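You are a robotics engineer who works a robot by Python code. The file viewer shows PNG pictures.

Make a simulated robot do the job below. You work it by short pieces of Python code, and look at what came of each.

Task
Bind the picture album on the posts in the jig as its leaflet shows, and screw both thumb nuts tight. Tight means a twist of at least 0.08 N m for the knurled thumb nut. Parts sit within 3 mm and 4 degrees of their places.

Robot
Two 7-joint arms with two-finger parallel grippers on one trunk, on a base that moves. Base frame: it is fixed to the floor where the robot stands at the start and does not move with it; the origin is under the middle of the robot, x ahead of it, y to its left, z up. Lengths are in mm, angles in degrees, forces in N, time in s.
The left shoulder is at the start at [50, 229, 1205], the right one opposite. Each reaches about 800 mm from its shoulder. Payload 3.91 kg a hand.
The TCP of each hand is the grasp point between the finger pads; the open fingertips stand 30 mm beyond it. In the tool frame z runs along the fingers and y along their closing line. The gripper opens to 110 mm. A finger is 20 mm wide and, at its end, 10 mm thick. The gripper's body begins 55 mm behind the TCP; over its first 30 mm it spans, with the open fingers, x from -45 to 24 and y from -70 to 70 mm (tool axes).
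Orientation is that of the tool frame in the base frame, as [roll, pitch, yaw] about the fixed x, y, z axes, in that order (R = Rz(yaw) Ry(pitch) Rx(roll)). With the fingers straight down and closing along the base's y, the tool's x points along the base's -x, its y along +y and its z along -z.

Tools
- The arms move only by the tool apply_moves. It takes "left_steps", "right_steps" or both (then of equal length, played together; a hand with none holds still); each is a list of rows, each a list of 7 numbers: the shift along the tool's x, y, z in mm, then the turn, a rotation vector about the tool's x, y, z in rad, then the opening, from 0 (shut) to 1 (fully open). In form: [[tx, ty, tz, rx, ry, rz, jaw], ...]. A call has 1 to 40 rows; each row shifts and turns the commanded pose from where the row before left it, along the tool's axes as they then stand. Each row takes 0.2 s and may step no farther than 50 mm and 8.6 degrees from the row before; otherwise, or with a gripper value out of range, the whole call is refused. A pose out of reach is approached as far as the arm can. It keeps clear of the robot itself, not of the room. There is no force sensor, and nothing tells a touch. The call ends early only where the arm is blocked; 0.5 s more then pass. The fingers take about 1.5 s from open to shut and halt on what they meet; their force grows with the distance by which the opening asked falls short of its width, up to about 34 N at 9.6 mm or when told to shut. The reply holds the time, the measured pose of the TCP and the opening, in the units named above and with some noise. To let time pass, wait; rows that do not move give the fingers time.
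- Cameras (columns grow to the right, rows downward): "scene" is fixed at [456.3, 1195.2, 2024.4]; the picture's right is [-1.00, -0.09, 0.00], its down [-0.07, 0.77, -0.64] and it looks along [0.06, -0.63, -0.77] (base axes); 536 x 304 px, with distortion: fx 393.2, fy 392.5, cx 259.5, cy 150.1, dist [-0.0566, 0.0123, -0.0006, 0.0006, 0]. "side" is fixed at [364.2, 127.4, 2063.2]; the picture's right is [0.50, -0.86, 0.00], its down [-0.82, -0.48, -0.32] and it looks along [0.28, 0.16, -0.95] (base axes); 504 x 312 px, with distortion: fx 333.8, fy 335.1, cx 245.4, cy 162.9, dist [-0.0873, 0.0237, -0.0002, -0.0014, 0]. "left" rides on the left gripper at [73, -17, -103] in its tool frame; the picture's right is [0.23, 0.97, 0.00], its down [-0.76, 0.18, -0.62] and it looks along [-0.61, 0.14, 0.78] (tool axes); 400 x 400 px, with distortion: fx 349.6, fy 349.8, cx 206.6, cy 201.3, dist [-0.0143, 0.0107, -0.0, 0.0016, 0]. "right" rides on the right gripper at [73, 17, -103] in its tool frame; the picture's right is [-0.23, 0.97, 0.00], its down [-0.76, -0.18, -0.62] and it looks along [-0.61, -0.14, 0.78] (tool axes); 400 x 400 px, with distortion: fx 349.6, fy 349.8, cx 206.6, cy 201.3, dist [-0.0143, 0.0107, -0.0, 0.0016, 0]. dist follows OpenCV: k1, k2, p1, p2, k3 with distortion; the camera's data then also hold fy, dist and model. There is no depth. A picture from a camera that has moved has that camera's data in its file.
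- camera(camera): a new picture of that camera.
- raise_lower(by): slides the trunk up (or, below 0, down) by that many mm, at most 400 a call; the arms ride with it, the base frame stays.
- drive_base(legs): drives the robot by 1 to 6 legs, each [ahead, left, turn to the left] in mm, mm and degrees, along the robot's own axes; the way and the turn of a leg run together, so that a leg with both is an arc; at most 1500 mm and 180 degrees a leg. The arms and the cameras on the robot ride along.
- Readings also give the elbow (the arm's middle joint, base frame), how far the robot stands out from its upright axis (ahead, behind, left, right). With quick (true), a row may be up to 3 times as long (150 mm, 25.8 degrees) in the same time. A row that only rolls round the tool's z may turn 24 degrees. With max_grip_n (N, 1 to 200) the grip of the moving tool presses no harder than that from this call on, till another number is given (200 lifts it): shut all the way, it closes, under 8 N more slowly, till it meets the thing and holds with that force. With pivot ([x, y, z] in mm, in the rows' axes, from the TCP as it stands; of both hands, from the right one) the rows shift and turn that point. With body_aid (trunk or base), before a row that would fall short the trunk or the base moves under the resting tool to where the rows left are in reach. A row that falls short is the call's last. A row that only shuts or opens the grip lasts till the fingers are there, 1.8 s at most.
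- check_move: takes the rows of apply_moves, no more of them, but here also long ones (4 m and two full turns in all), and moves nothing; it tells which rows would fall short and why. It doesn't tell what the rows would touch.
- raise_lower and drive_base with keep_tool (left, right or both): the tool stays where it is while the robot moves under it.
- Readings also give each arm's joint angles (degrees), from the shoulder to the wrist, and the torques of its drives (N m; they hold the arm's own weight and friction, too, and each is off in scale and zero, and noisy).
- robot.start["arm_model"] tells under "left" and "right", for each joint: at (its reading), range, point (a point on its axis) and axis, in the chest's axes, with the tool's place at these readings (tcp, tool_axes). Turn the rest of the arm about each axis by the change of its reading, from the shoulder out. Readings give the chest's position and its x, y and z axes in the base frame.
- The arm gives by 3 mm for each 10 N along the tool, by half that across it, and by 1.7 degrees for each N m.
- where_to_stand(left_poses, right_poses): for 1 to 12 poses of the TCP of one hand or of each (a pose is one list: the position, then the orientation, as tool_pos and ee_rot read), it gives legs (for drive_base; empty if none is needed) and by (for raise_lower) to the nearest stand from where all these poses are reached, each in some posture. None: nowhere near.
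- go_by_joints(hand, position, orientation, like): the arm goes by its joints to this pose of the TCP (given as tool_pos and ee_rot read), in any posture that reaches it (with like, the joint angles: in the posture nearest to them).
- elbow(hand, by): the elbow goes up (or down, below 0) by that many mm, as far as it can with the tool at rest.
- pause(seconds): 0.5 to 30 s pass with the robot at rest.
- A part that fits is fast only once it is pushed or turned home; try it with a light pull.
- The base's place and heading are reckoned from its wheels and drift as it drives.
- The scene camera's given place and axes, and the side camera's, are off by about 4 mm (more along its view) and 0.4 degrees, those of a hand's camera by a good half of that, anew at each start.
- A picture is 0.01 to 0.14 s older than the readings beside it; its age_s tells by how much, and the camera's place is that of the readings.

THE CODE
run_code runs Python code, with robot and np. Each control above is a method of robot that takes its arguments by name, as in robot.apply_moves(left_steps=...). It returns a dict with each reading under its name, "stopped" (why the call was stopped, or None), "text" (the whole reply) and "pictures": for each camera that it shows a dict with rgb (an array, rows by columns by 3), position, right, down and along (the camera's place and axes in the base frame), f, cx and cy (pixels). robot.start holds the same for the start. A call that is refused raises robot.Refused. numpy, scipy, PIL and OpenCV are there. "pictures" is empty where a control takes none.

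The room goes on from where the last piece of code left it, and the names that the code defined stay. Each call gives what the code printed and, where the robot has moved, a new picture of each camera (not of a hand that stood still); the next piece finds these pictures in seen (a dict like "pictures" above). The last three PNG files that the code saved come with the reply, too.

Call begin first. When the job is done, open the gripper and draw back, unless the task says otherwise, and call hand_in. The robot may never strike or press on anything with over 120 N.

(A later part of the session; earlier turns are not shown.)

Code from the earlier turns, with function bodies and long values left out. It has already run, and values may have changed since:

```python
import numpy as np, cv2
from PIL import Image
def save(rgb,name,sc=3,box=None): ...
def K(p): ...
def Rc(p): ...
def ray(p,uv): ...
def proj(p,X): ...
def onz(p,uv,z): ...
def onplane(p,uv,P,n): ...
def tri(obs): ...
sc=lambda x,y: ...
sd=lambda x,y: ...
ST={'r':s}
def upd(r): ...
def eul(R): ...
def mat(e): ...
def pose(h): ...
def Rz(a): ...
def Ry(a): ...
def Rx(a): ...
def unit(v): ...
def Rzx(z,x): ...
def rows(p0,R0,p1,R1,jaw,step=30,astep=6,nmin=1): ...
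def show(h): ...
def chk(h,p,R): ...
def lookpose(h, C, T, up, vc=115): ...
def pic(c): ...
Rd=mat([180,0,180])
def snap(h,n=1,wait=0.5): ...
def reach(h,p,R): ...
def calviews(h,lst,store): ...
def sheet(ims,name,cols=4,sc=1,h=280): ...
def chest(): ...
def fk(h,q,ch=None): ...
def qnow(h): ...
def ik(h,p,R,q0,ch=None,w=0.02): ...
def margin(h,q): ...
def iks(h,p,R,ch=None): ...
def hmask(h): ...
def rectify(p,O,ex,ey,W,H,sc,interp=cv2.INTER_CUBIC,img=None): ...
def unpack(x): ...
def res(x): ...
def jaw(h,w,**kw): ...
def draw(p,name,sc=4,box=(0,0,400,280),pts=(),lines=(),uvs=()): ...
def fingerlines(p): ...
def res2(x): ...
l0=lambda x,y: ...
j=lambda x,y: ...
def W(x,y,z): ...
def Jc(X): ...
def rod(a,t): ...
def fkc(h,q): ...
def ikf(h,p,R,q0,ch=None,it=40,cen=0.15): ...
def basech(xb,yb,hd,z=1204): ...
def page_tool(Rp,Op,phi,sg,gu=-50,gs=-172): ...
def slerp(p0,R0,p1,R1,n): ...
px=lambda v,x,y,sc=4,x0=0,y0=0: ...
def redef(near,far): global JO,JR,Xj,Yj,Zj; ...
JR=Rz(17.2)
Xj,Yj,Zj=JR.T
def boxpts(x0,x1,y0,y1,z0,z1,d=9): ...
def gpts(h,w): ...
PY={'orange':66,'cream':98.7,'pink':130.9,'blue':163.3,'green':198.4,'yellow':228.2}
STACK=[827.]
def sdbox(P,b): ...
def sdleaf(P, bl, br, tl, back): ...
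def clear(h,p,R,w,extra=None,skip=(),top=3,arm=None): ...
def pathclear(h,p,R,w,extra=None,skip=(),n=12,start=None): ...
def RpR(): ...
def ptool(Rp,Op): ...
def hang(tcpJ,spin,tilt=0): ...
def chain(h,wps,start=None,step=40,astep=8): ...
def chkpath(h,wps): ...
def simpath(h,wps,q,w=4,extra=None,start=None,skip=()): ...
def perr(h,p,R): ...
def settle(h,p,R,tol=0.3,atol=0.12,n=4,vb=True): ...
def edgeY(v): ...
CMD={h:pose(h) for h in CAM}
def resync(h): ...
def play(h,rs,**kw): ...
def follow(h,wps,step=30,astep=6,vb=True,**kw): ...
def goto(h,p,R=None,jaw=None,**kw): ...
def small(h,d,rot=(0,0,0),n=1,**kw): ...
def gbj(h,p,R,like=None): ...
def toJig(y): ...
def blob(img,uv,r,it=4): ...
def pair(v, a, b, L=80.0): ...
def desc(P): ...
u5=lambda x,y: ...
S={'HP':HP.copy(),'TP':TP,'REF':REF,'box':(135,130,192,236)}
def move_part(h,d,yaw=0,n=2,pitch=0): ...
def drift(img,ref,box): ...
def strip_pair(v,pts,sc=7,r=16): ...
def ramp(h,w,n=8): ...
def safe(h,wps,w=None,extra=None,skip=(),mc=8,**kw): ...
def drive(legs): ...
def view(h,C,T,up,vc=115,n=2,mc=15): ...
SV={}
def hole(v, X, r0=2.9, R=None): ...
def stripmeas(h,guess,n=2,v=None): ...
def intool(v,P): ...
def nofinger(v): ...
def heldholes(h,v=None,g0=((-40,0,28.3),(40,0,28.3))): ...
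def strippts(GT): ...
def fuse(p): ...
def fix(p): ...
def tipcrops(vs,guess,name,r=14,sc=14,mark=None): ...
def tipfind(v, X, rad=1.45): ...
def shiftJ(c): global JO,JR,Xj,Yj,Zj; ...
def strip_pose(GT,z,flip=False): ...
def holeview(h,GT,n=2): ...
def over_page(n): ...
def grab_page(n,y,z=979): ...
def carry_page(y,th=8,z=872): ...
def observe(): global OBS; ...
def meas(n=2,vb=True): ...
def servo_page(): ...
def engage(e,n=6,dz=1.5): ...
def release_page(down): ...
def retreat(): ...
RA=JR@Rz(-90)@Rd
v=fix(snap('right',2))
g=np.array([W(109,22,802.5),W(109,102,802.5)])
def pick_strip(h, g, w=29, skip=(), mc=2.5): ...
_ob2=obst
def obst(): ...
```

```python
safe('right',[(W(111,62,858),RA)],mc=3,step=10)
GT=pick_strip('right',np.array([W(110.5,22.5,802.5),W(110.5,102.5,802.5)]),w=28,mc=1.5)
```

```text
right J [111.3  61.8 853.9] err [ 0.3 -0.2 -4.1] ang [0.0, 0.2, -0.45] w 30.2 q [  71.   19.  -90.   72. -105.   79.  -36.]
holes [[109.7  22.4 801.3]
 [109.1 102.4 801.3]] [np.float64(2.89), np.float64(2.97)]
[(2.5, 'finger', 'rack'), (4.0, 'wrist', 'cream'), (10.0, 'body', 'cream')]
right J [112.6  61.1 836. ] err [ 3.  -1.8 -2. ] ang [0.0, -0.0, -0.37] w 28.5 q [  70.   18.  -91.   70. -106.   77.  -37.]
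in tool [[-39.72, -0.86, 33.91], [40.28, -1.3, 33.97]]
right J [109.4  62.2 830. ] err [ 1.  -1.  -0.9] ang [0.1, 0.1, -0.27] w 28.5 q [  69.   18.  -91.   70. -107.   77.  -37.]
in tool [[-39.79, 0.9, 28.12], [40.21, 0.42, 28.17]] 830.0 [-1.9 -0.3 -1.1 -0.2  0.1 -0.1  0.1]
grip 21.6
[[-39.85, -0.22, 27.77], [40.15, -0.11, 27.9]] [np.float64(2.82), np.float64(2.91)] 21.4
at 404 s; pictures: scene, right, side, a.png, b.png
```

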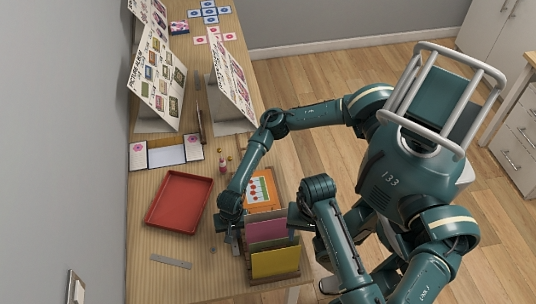

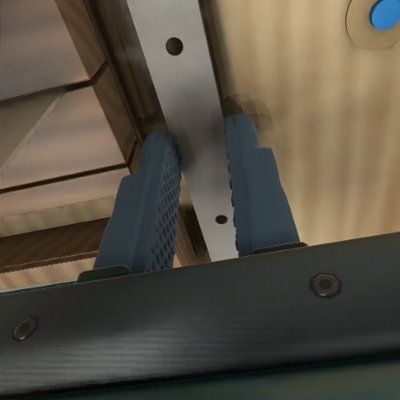

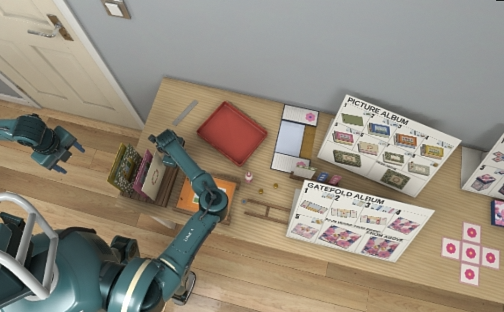

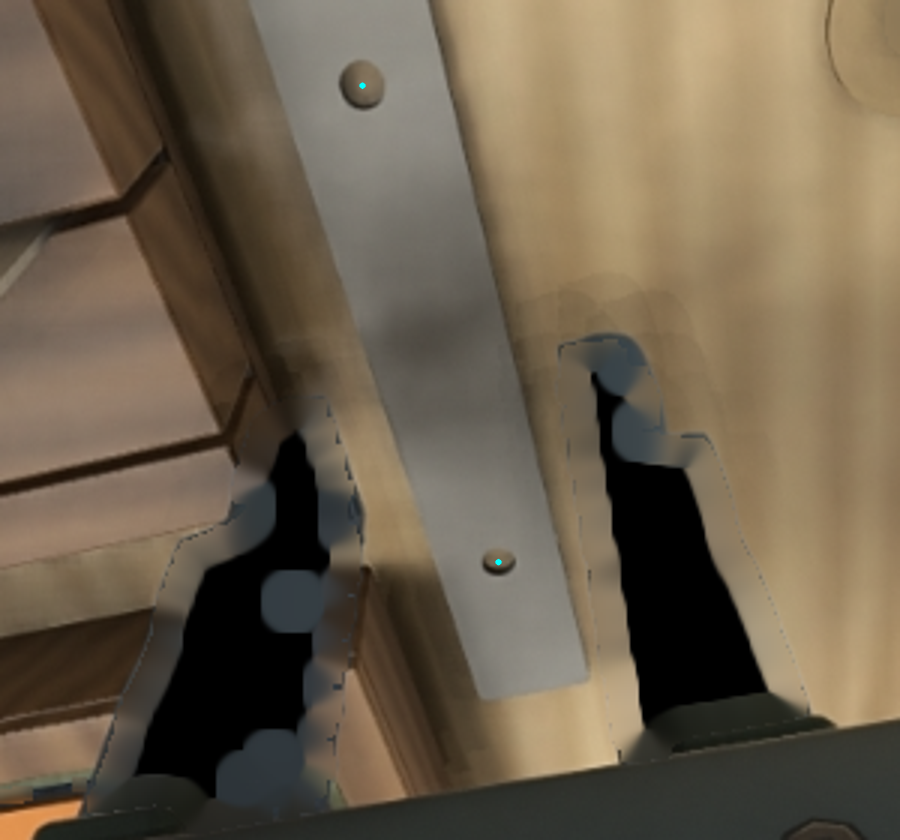

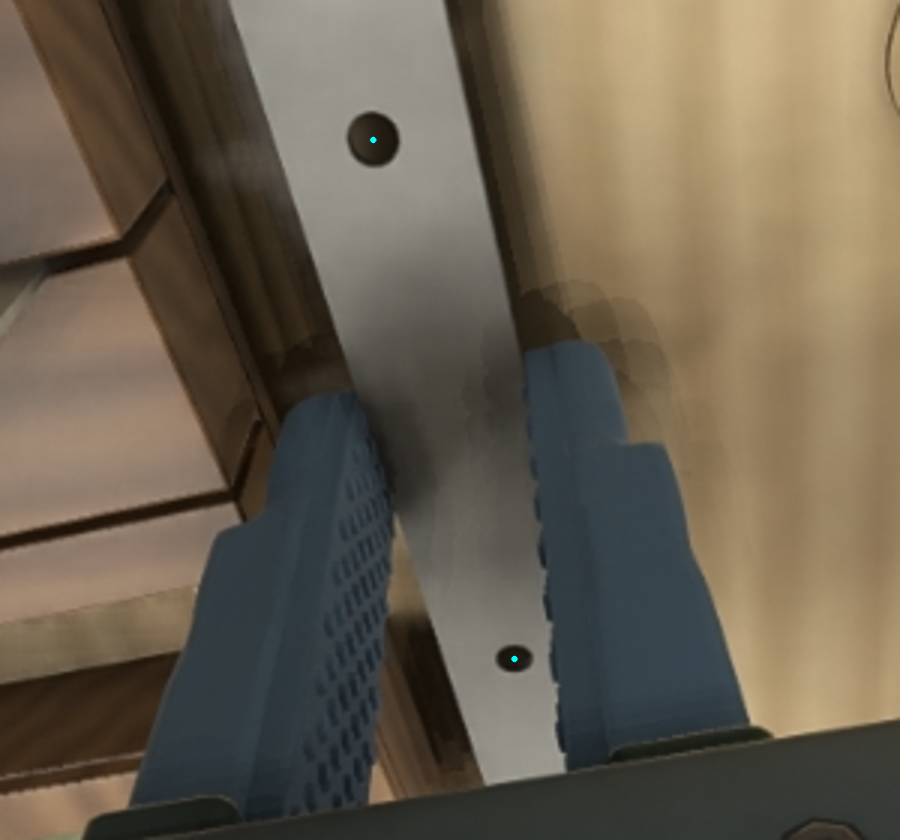

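```python
def find_posts(h,GT,spots=((-20,-48),(-16,-56)),z=903):
    R=strip_pose(GT,859)[1]; vs=[]; cs=[]
    g=np.array([W(-40,0,851),W(40,0,851)])
    for xy in spots:
        safe(h,[(W(*xy,z),R)],w=22,extra=strippts(GT),mc=10,step=15,vb=False); v=fix(snap(h,2)); vs.append(v)
    mk=[[tipfind(x,X) for X in g] for x in vs]
    for x,m in zip(vs,mk):
        P=np.array([onz(x,u,851) for u in m]); cs.append(desc(P)); print(desc(pair(x,*m)).round(2).tolist(),cs[-1].round(2).tolist())
    tipcrops(vs,g,'a.png',mark=mk,sc=10); return np.mean(cs,0)
def hover_strip(h,GT):
    p,R=strip_pose(GT,859)
    safe(h,[(p+[0,0,10],R)],w=22,extra=strippts(GT),mc=3,step=8,vb=False)
    v=fix(snap(h,1)); e=desc(GT@v['tR'].T+v['tp'])-[0,0,869,0]; print('pre',e)
    small(h,(-.7*e[0],-.7*e[1],-10-.7*e[2]),n=3)
    v,im=holeview(h,GT); Image.fromarray(im).save('b.png')
safe('right',[(W(118,50,905),CMD['right'][1]),(W(90,-40,915),JR@Rz(-110)@Rd),(W(10,-60,915),JR@Rz(-170)@Rd)],w=22,extra=strippts(GT),mc=1.5,step=15)
c=find_posts('right',GT)
assert np.hypot(*c[:2])<2.5 and abs(c[3])<.6
shiftJ(c*0.7); hover_strip('right',GT)
```

```text
right J [  9.4 -60.  911.8] err [-0.6 -0.  -3.2] ang [-0.43, 0.13, -0.05] w 21.4 q [  69.   50.  -83.  110. -106.   86.   48.]
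[2.17, -0.47, 854.37, 0.44] [1.06, 1.06, 851.0, 0.44]
[0.4, -0.05, 851.23, -0.09] [0.31, 0.06, 851.0, -0.09]
pre [-0.4 -1.1 -1.7 -0.4]
holes by readings [0.61, 0.05, 858.43, -0.38]
at 415 s; pictures: scene, right, side, a.png, b.png
```

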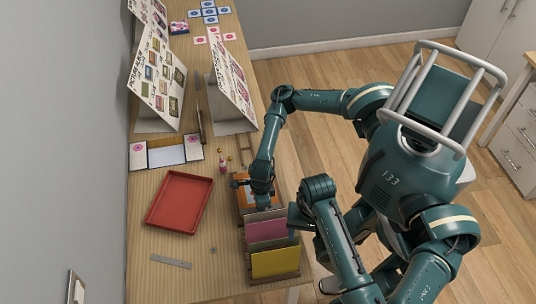

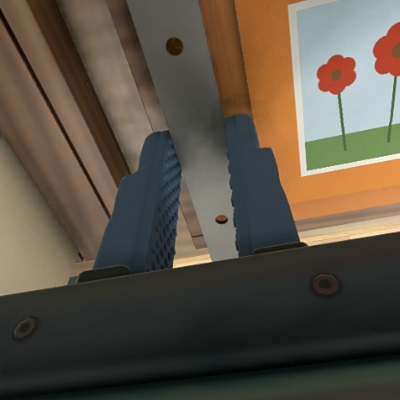

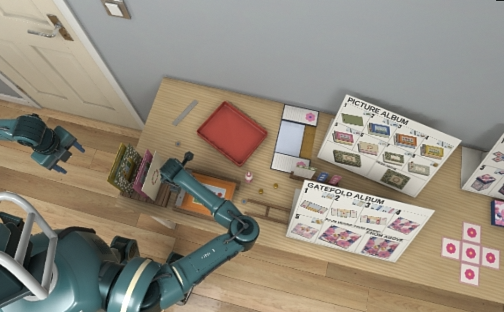

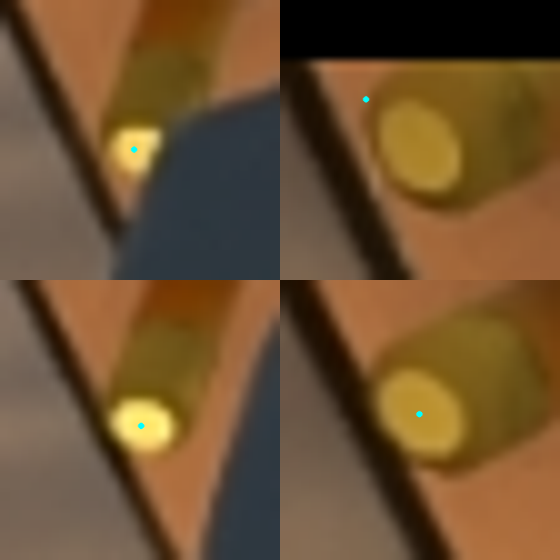

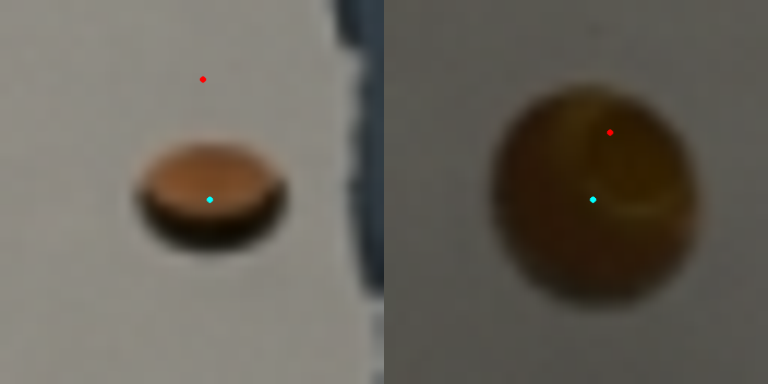

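```python
shiftJ([-.28,-.35,0,-.18])
def lower_strip(h,GT,steps):
    ims=[]
    for d in steps:
        small(h,d,n=2); v,im=holeview(h,GT,1); ims.append(np.vstack(np.hsplit(im,2))); print(ST['r'][h+'_joint torques'])
    save(np.hstack(ims),'a.png',0.8)
lower_strip('right',GT,[(-.5,-.5,-2),(0,0,-2)])
```

```text
holes by readings [0.51, 0.5, 856.22, -0.16]
[12.66, 0.17, 5.97, 2.0, -0.01, 0.03, 0.0]
holes by readings [-0.03, -0.47, 854.86, -0.13]
[13.11, 0.63, 6.36, 1.98, -0.09, -0.02, -0.05]
at 417 s; pictures: scene, right, side, a.png
```

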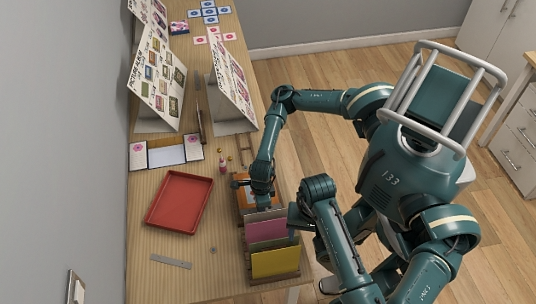

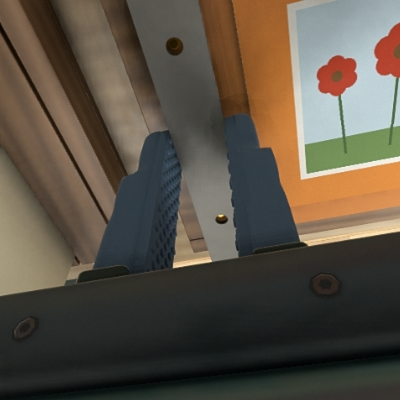

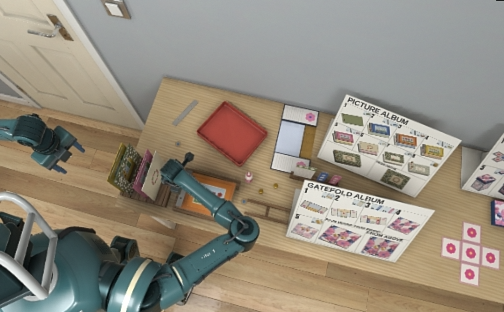

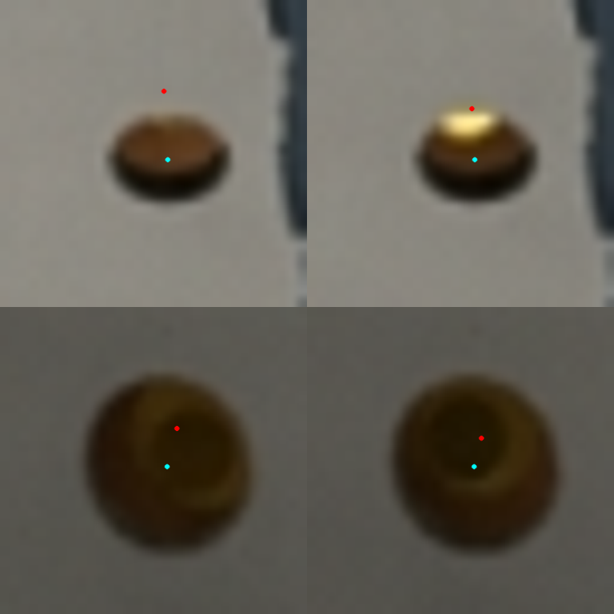

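```python
lower_strip('right',GT,[(0,.2,-2),(0,0,-2),(0,0,-2),(0,0,-2)])
```

```text
holes by readings [-0.17, 0.94, 852.02, -0.16]
[12.75, 0.66, 6.28, 1.74, -0.05, 0.01, 0.05]
holes by readings [-0.25, 1.17, 849.96, -0.13]
[12.52, 0.73, 6.13, 2.15, -0.04, 0.0, 0.0]
holes by readings [-0.12, 1.29, 848.04, -0.16]
[12.44, 1.05, 6.42, 2.02, -0.08, -0.02, 0.05]
holes by readings [0.37, 0.19, 845.99, -0.14]
[12.79, 0.85, 5.96, 2.02, -0.02, 0.01, 0.01]
at 422 s; pictures: scene, right, side, a.png
```

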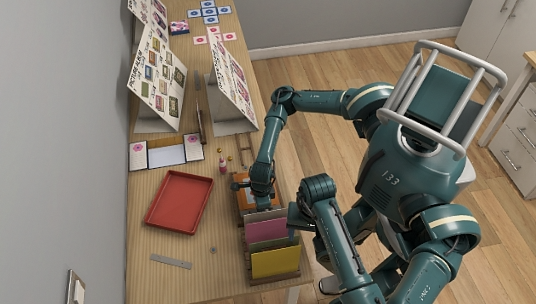

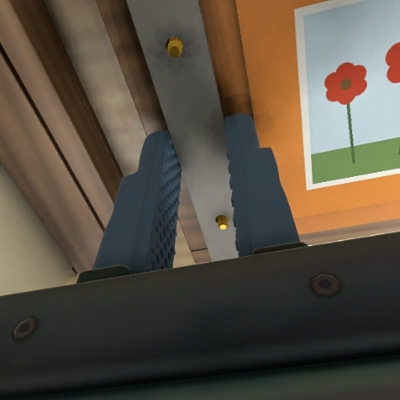

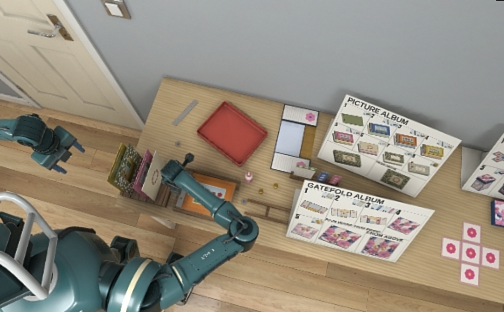

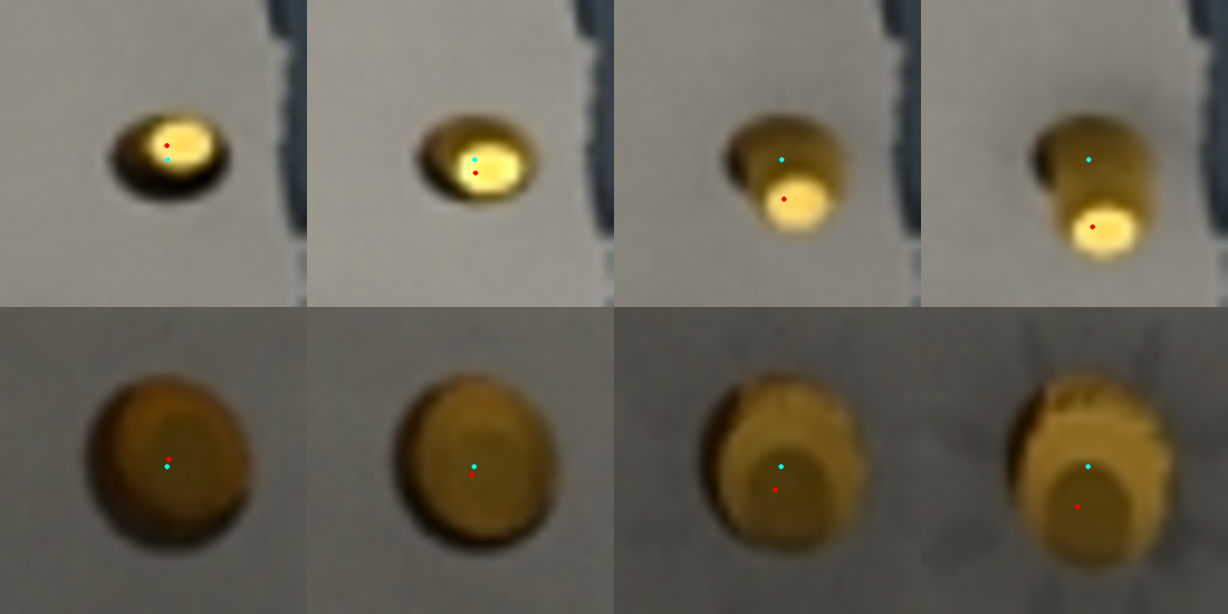

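```python
def drop_strip(h,down):
    small(h,(0,-.3,-down),n=6); upd(robot.pause(seconds=0.5)); print(Jc(pose(h)[0]),ST['r'][h+'_joint torques'])
    jaw(h,30,max_grip_n=200); upd(robot.pause(seconds=0.5))
    small(h,(0,0,30),n=5); safe(h,[(W(-10,-45,930),CMD[h][1])],mc=3); jaw(h,90)
    v=fix(snap(h,2)); draw(v,'b.png'); return v
v2=drop_strip('right',8.5)
safe('left',[(W(-90,400,1170),JR@Rz(-70)@Rd)])
v=over_page('yellow')
```

```text
[  0.3   0.2 865.1] [12.36, 1.14, 6.29, 1.89, 0.05, -0.11, 0.02]
right J [-10.5 -44.5 926.5] err [-0.5  0.5 -3.5] ang [0.2, -0.1, -0.25] w 30.5 q [  69.   50.  -82.  115. -106.   88.   63.]
left J [ -91.6  399.6 1169.4] err [-1.6 -0.4 -0.6] ang [-0.12, -0.26, 0.01] w 70.1 q [ 114.   67.  -82.  128.  117. -107.   -2.]
right J [  47.   227.7 1054.8] err [ 2.   1.  -5.2] ang [-0.09, 0.3, -0.15] w 40.3 q [  92.  -10.  -89.   48.  -68.  106. -120.]
at 441 s; pictures: scene, right, left, side, b.png, a.png
```

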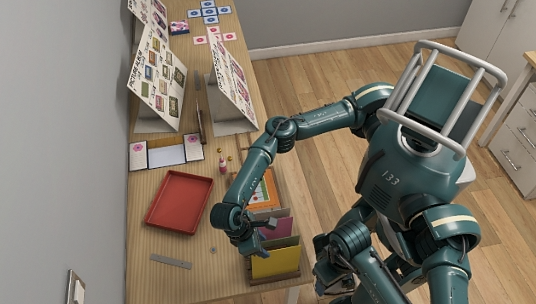

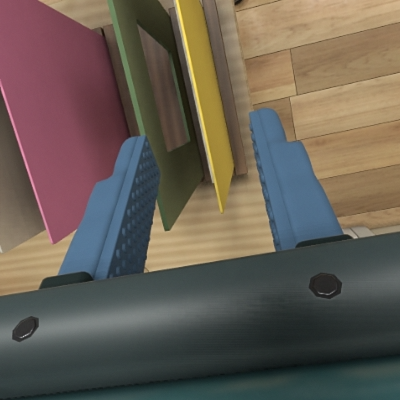

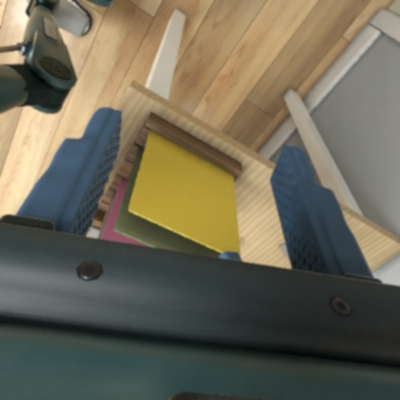

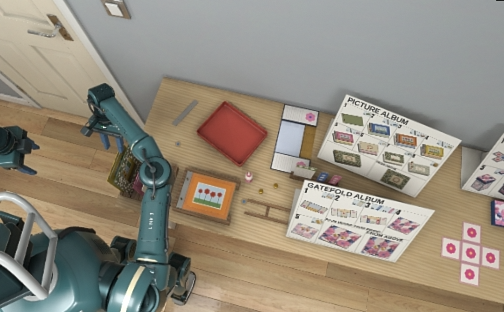

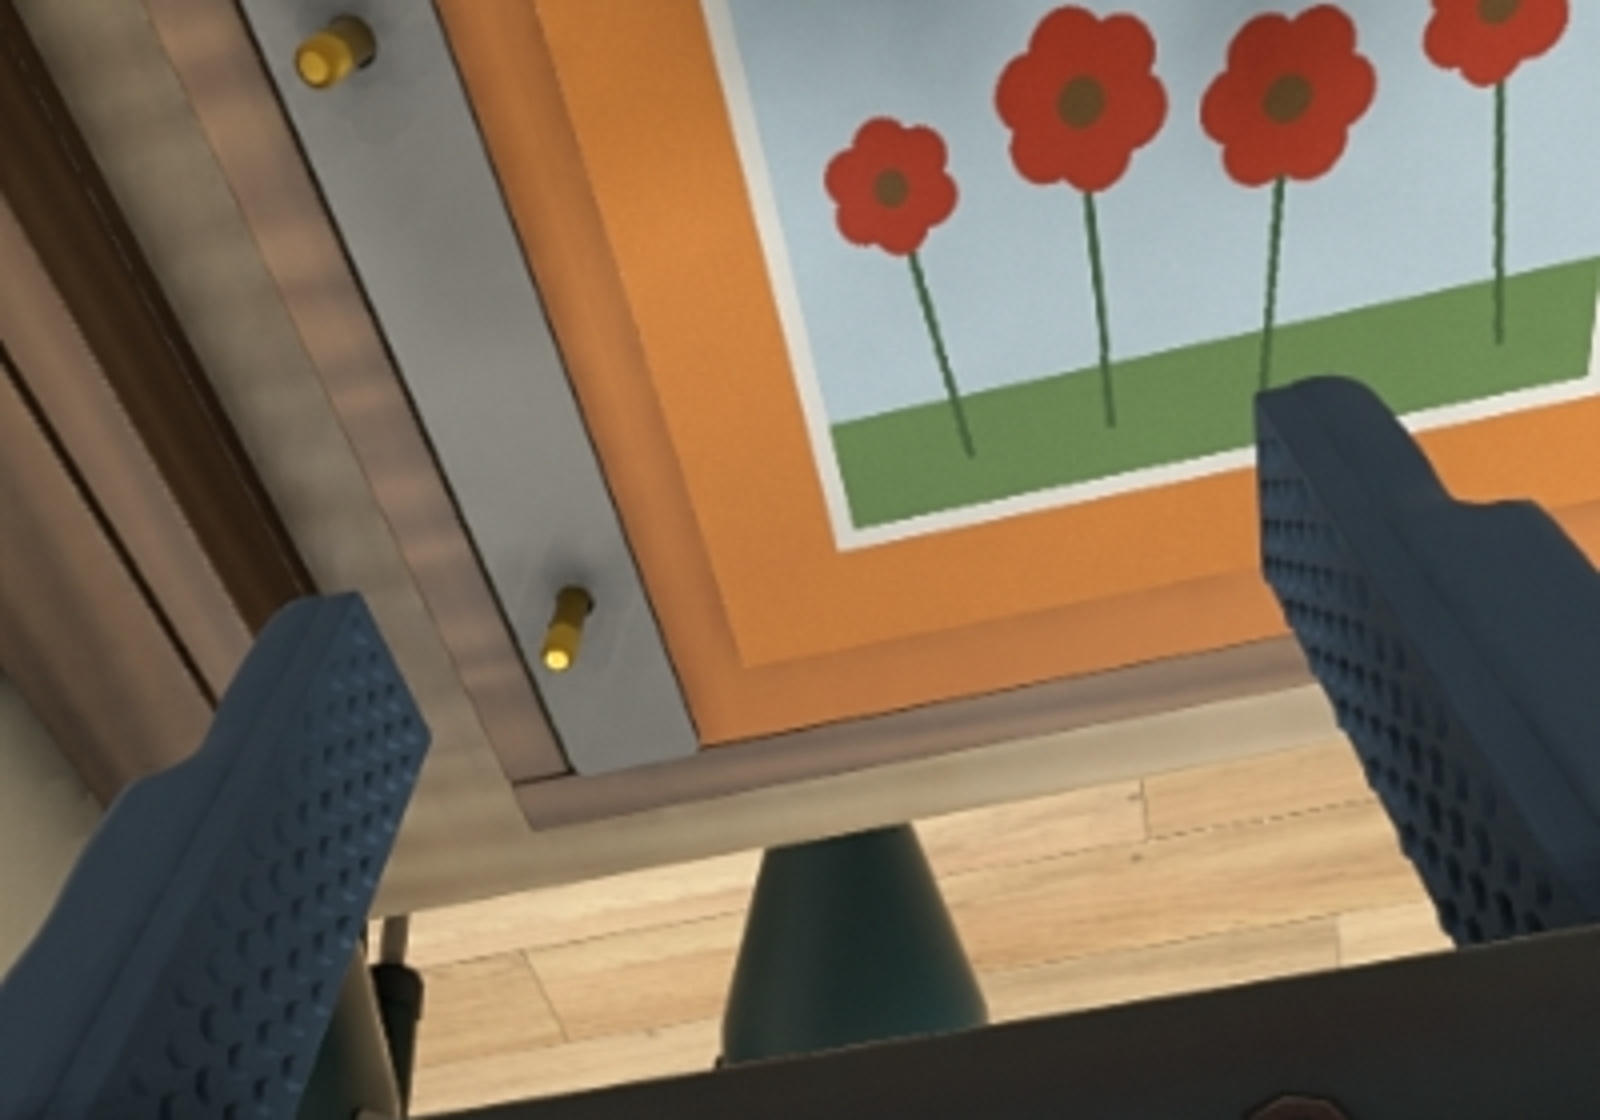

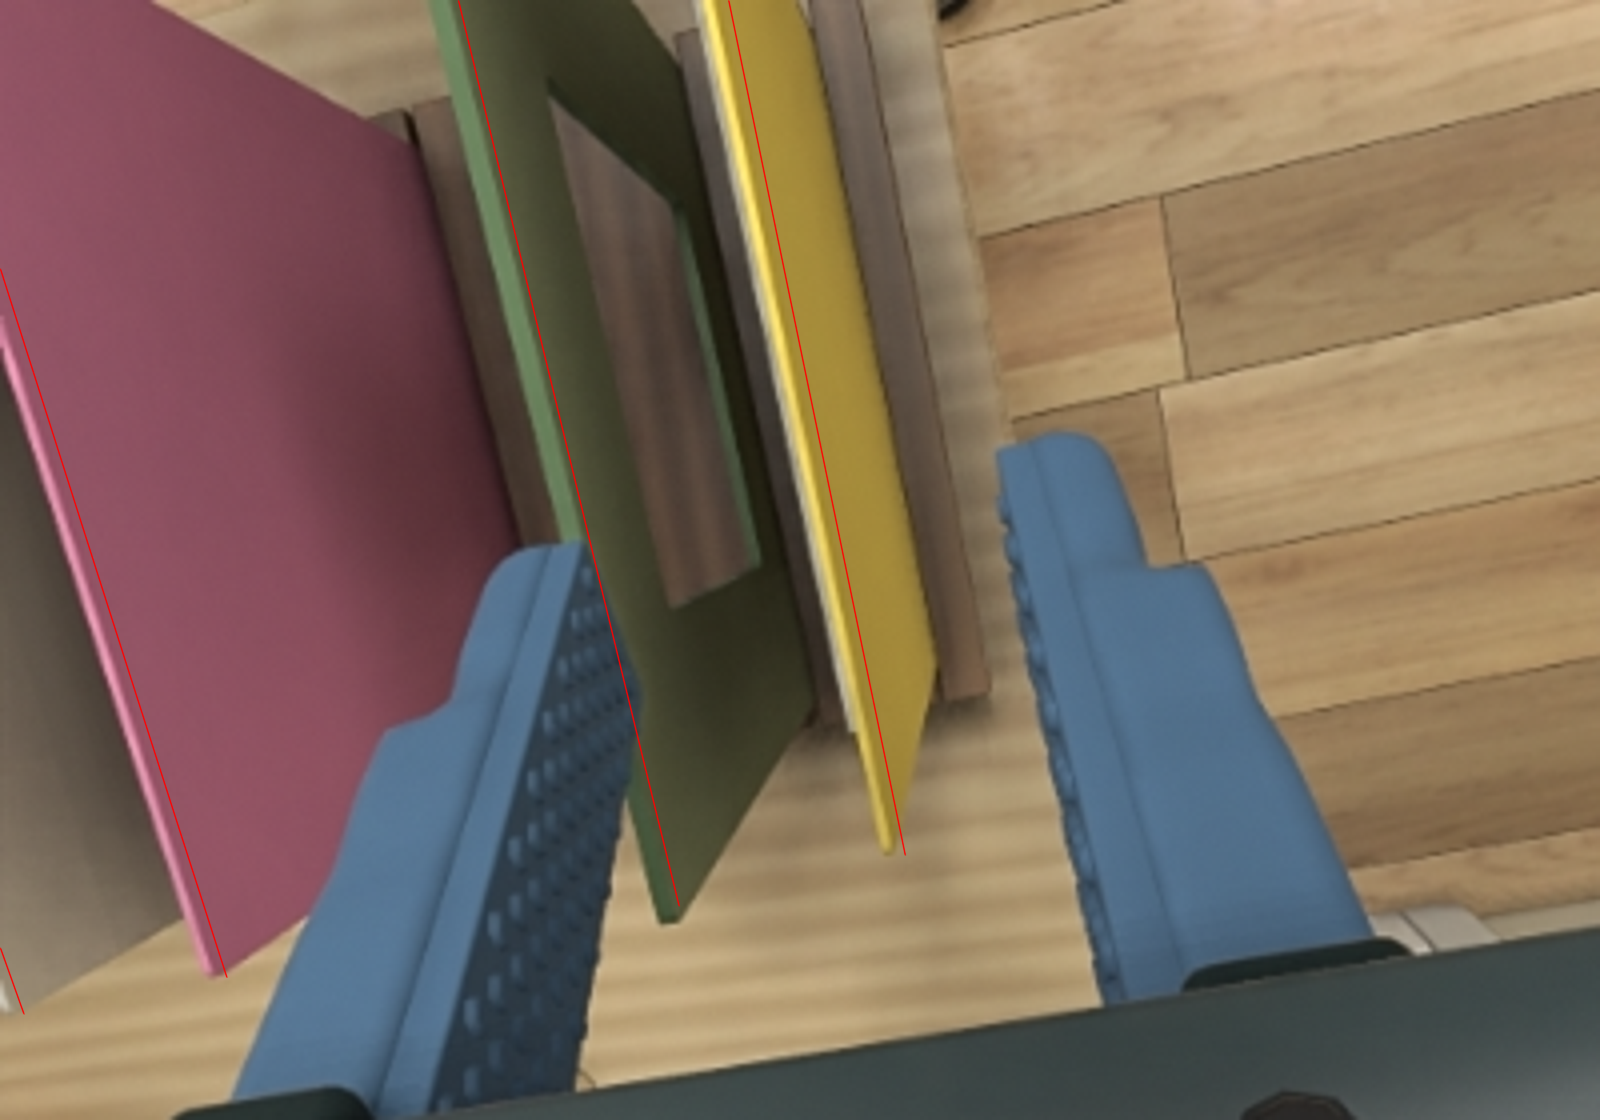

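```python
print([Jc(onz(*px(v,*uv),998)) for uv in [(712,5),(888,850)]])
CMD['right']=(v['tp'].copy(),v['tR'].copy())
PY['yellow']=226.2; PY['green']=196.8; PY['pink']=129.8
grab_page('yellow',225.2)
carry_page(225.2)
observe()
```

```text
[array([-30.9, 226.2, 998. ]), array([ 72. , 226.2, 998. ])]
right J [  44.1  224.5 1035.9] err [-0.9 -0.7  0.9] ang [-0.09, 0.2, -0.05] w 17.4 q [  90.   -9.  -90.   50.  -69.  104. -120.]
right J [ 42.5 223.9 979.5] err [-2.5 -1.3  0.5] ang [-0.18, -0.2, -0.01] w 17.4 q [  85.   -9.  -93.   50.  -72.   99. -122.]
trim [-2.7 -1.4  0.8]
grip 3.0
2.8 [16.76, -0.8, 5.53, 0.1, 0.44, 0.37, 0.07]
right J [ -44.8 -182.8  895.8] err [ 0.2 -2.4  1. ] ang [-0.31, -0.33, 0.19] w 2.8 q [  74.   78. -129.   90.   25.   62.  -64.]
left J [ -25.4   -2.2 1064.3] err [-0.8  0.9  2.7] ang [0.07, 0.1, -0.03] w 70.1 q [102. -12. -94.  89.  80. -90. -96.]
left J [-25.8  -3.5 933.2] err [-1.2 -0.5  1.6] ang [0.07, 0.1, 0.07] w 70.1 q [  89.  -15. -108.   86.   69.  -80.  -91.]
tips [  0.4  -0.6 851.7  -0.2]
holes [ -1.3 -22.7 869.8  -0.1] [(array([244.7, 184.3]), np.float64(2.745293045725189), np.float64(0.04625432973882537)), (array([235.4,  28.5]), np.float64(2.6824249516152463), np.float64(0.02785292091932856))]
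(np.int64(127), np.int64(214), np.int64(185), np.int64(244))
at 471 s; pictures: scene, right, left, side, a.png
```

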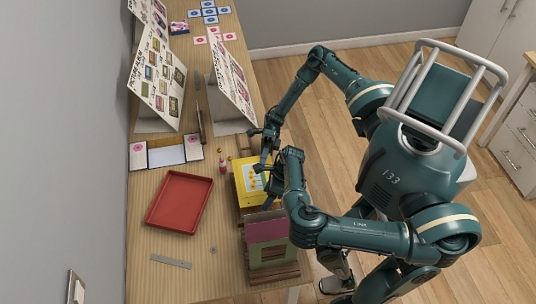

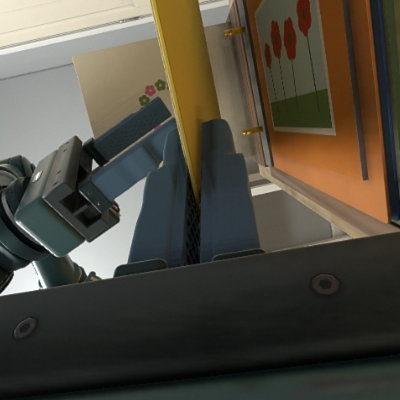

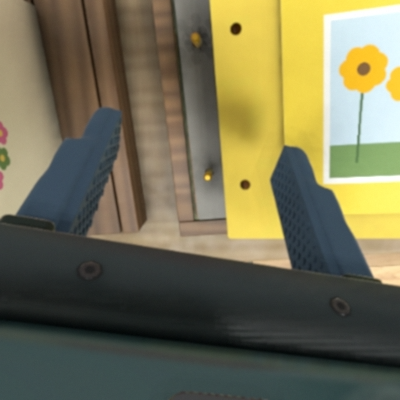

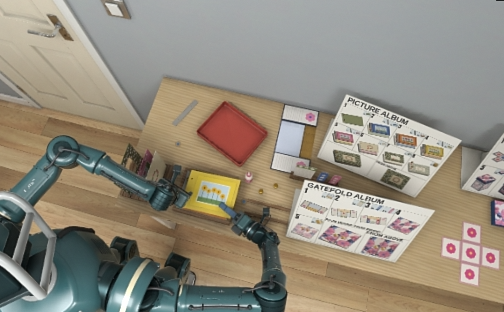

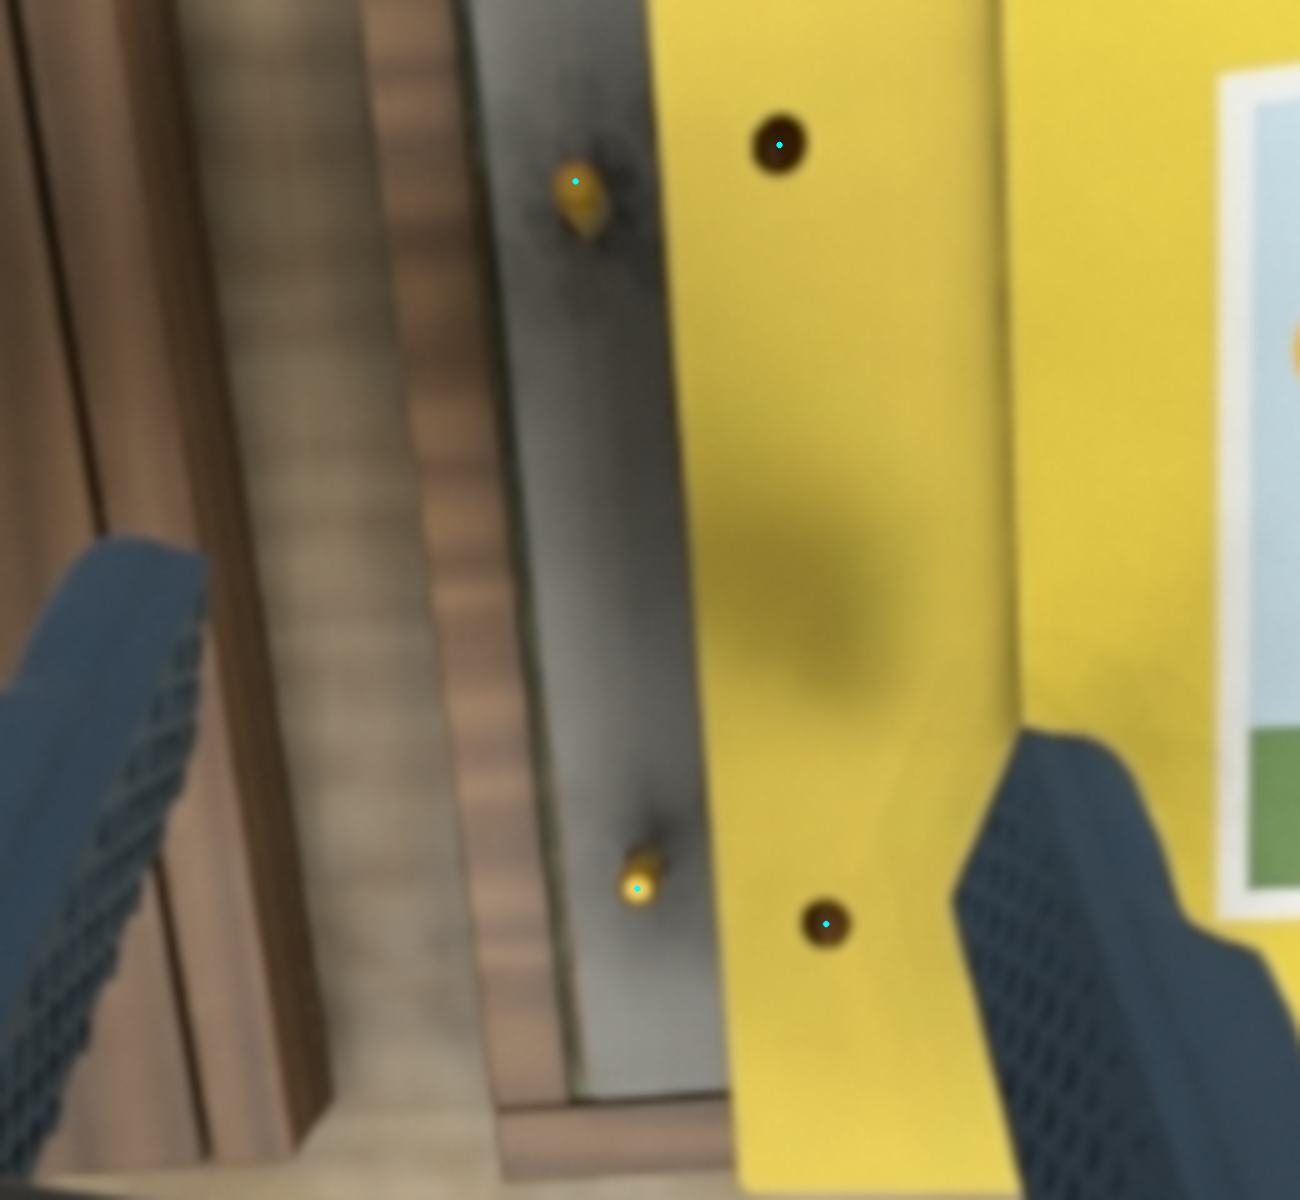

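```python
np.set_printoptions(precision=2)
S['box']=(122,205,184,236)
def holeshot(name='b.png'):
    Image.fromarray(np.hstack([draw(S['v'],None,14,(int(u[0])-16,int(u[1])-16,int(u[0])+16,int(u[1])+16),uvs=[h[0]],pts=[X]) for u,h,X in zip(S['tips'],S['hs'],S['TP'])])).save(name)
e=servo_page(); holeshot()
if np.hypot(*e[:2])<0.56 and abs(e[3])<.45 and 2<e[2]<4.3 and all(2.4<h[1]<3.2 for h in S['hs']): engage(e)
```

```text
off [-0.35 -0.38 12.63  0.04] drift [-0.01 -0.07] 1.0 r 2.65 2.65
off [-0.23 -0.04 10.9   0.02] drift [-0.01 -0.06] 1.0 r 2.65 2.64
off [-0.07  1.08 10.    0.04] drift [ 0.   -0.04] 1.0 r 2.63 2.62
off [-0.19  0.13  7.64  0.06] drift [ 0.01 -0.03] 1.0 r 2.71 2.65
off [0.02 1.07 6.56 0.11] drift [ 0.   -0.04] 1.0 r 2.79 2.65
off [-0.12  0.13  4.8   0.13] drift [ 0.01 -0.02] 1.0 r 2.95 2.69
off [ 0.73 -0.02  3.63  0.11] drift [-0.   -0.04] 1.0 r 2.89 2.66
off [-0.12  0.12  6.61  0.06] drift [ 0.   -0.04] 1.0 r 2.77 2.65
off [-0.16  0.25  3.85  0.11] drift [ 0.01 -0.01] 1.0 r 2.94 2.68
[ -43.8  -159.85  880.2 ] [-97.4, -3.4, -7.4] [7.43, 3.91, 4.46, 0.66, 0.34, 0.93, -0.02]
[ -44.07 -160.4   879.1 ] [-97.4, -3.4, -7.4] [7.49, 3.85, 4.76, 0.64, 0.32, 0.95, 0.0]
[ -44.01 -160.21  876.5 ] [-97.3, -3.4, -7.4] [7.55, 3.53, 4.12, 0.81, 0.44, 0.94, -0.02]
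[ -44.58 -160.03  875.1 ] [-97.4, -3.3, -7.4] [7.67, 4.82, 3.87, 0.19, 0.37, 0.83, -0.01]
[ -42.82 -159.74  873.6 ] [-97.5, -3.3, -7.4] [8.34, 4.61, 4.42, 0.39, 0.43, 0.99, 0.0]
[ -42.82 -161.1   873.2 ] [-97.4, -3.3, -7.5] [7.51, 5.0, 4.31, 0.48, 0.39, 0.86, -0.03]
at 487 s; pictures: scene, right, side, b.png, a.png
```

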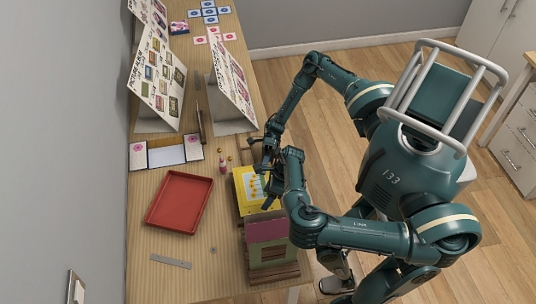

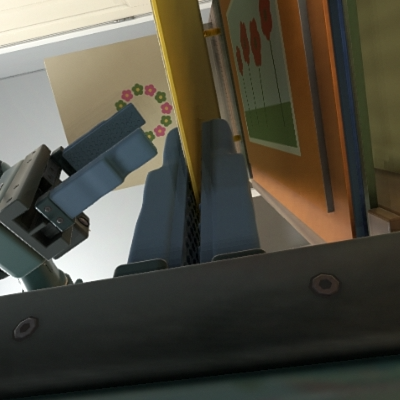

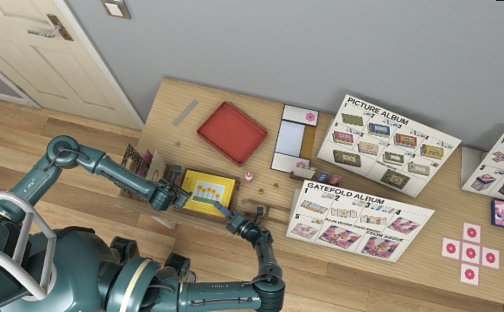

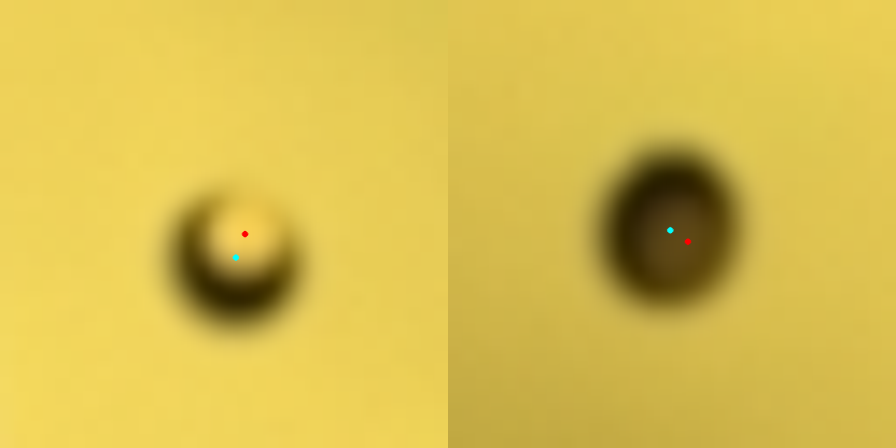

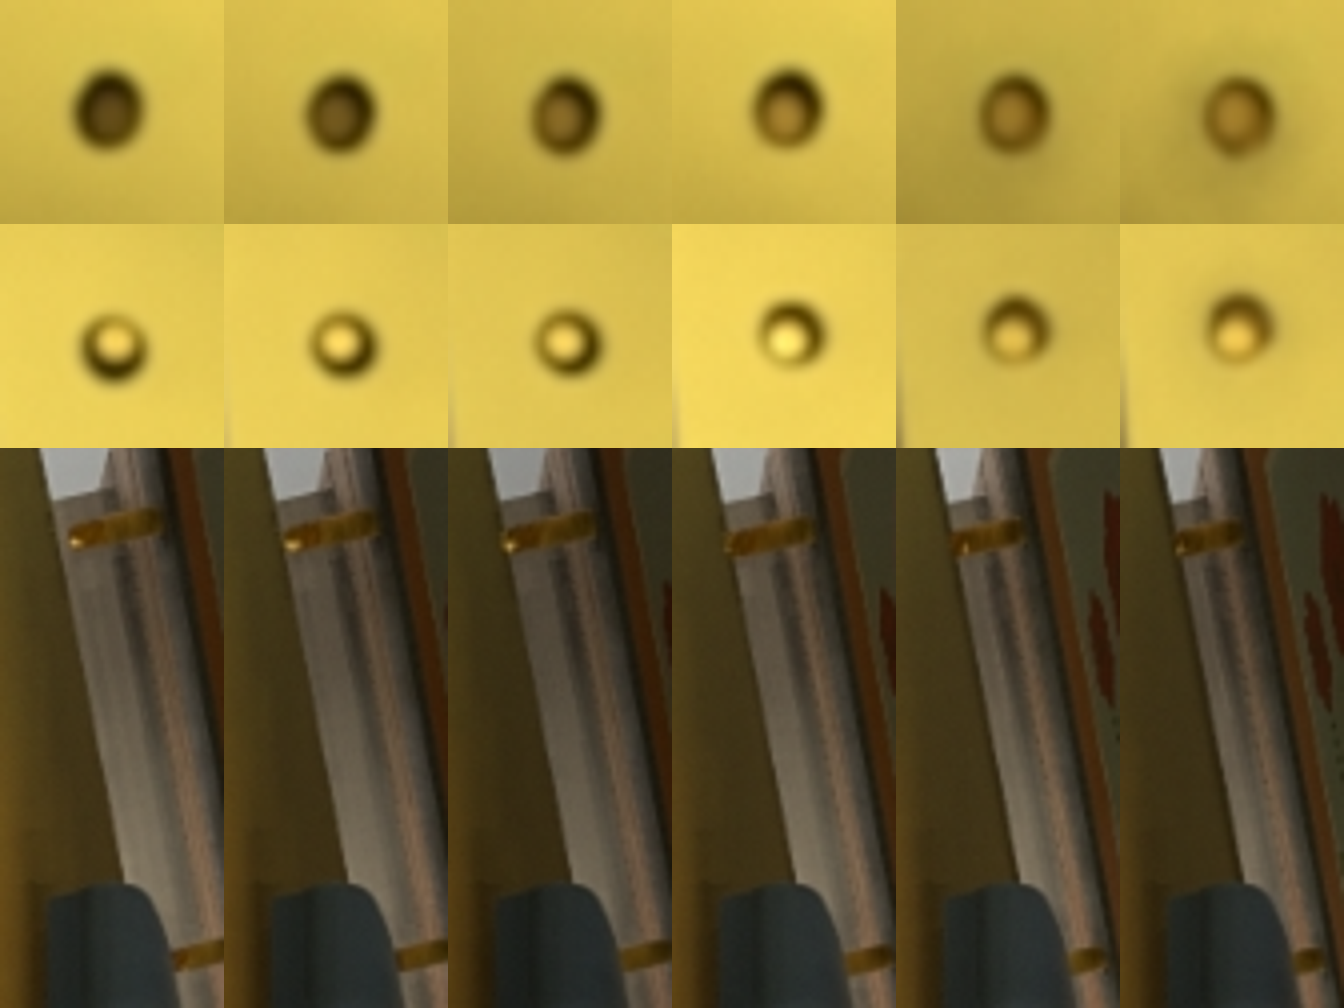

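```python
np.set_printoptions(precision=1)
release_page(7)
```

```text
[ -44.2 -161.   865.2] [8.1, 5.09, 4.53, 0.66, 0.32, 0.94, 0.0]
[(8.6, 'body', 'jig'), (12.9, 'body', 'H')]
open to 24
at 497 s; pictures: scene, right, side, a.png, b.png
```

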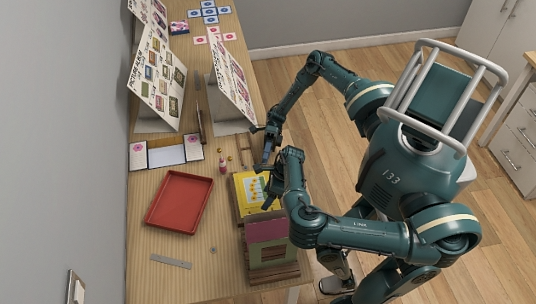

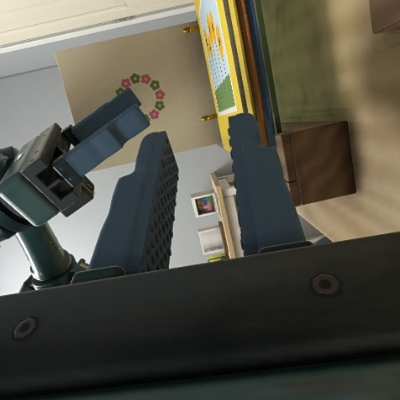

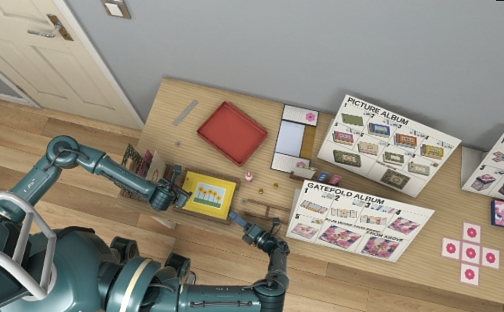

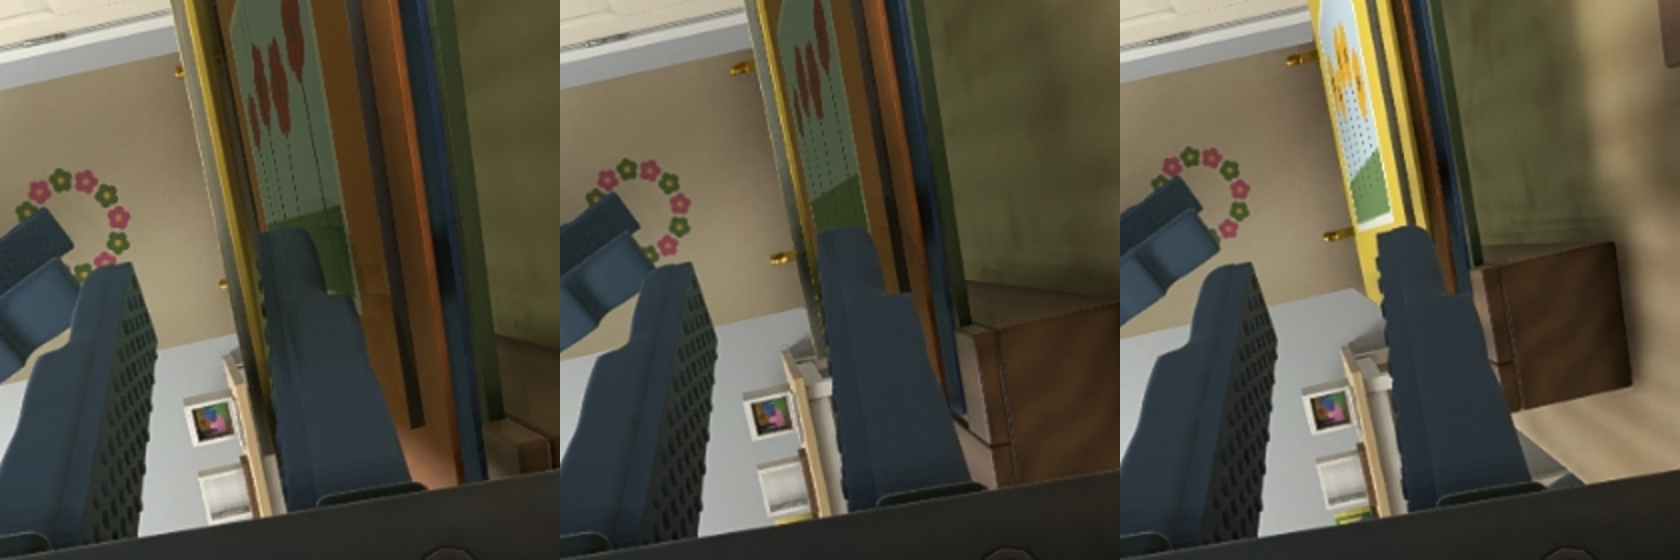

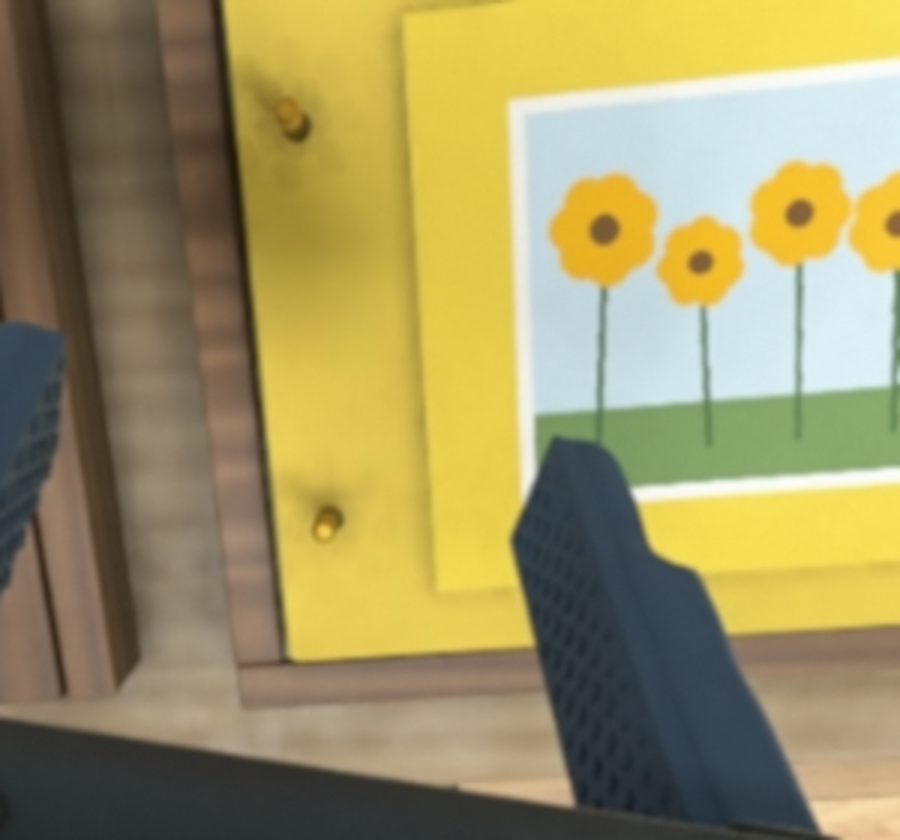

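```python
STACK[0]=838.4
retreat()
safe('right',[(W(-20,-180,1165),JR@Rz(-180)@Rd)])
drive([[0,-980,0]])
jaw('right',110)
S1=view('right',W(100,-1000,1260),W(130,-860,800),Xj)
draw(S1,'a.png',pts=[SV[k] for k in ('C right','C left','base rear','gate BR','leaf2 BR')]+[W(80,-826,1062)])
```

```text
left J [ -61.2  282.3 1171.5] err [-1.2  2.3  1.5] ang [-0.32, -0.31, 0.11] w 70.1 q [ 107.   42.  -78.  120.  113. -103.  -26.]
right J [ -21.9 -191.5 1080.8] err [-1.9 -1.5  0.8] ang [0.04, -0.25, -0.33] w 23.7 q [ 74.  97. -70. 123. -70.  57.  28.]
right J [ -23.8 -179.4 1164.2] err [-3.8  0.6 -0.8] ang [0.1, -0.0, -0.39] w 23.7 q [ 96.  67. -68. 110. -78. 114.  45.]
base [-423.6 -841.8 1205.3] heading -0.7 None
right J [  82.8 -963.9 1139.2] err [-0.5 -0.8 -0. ] ang [0.1, 0.15, 0.21] w 109.6 q [  90.   42.  -73.  109. -104.   80.   57.]
at 520 s; pictures: scene, right, left, side, a.png
```

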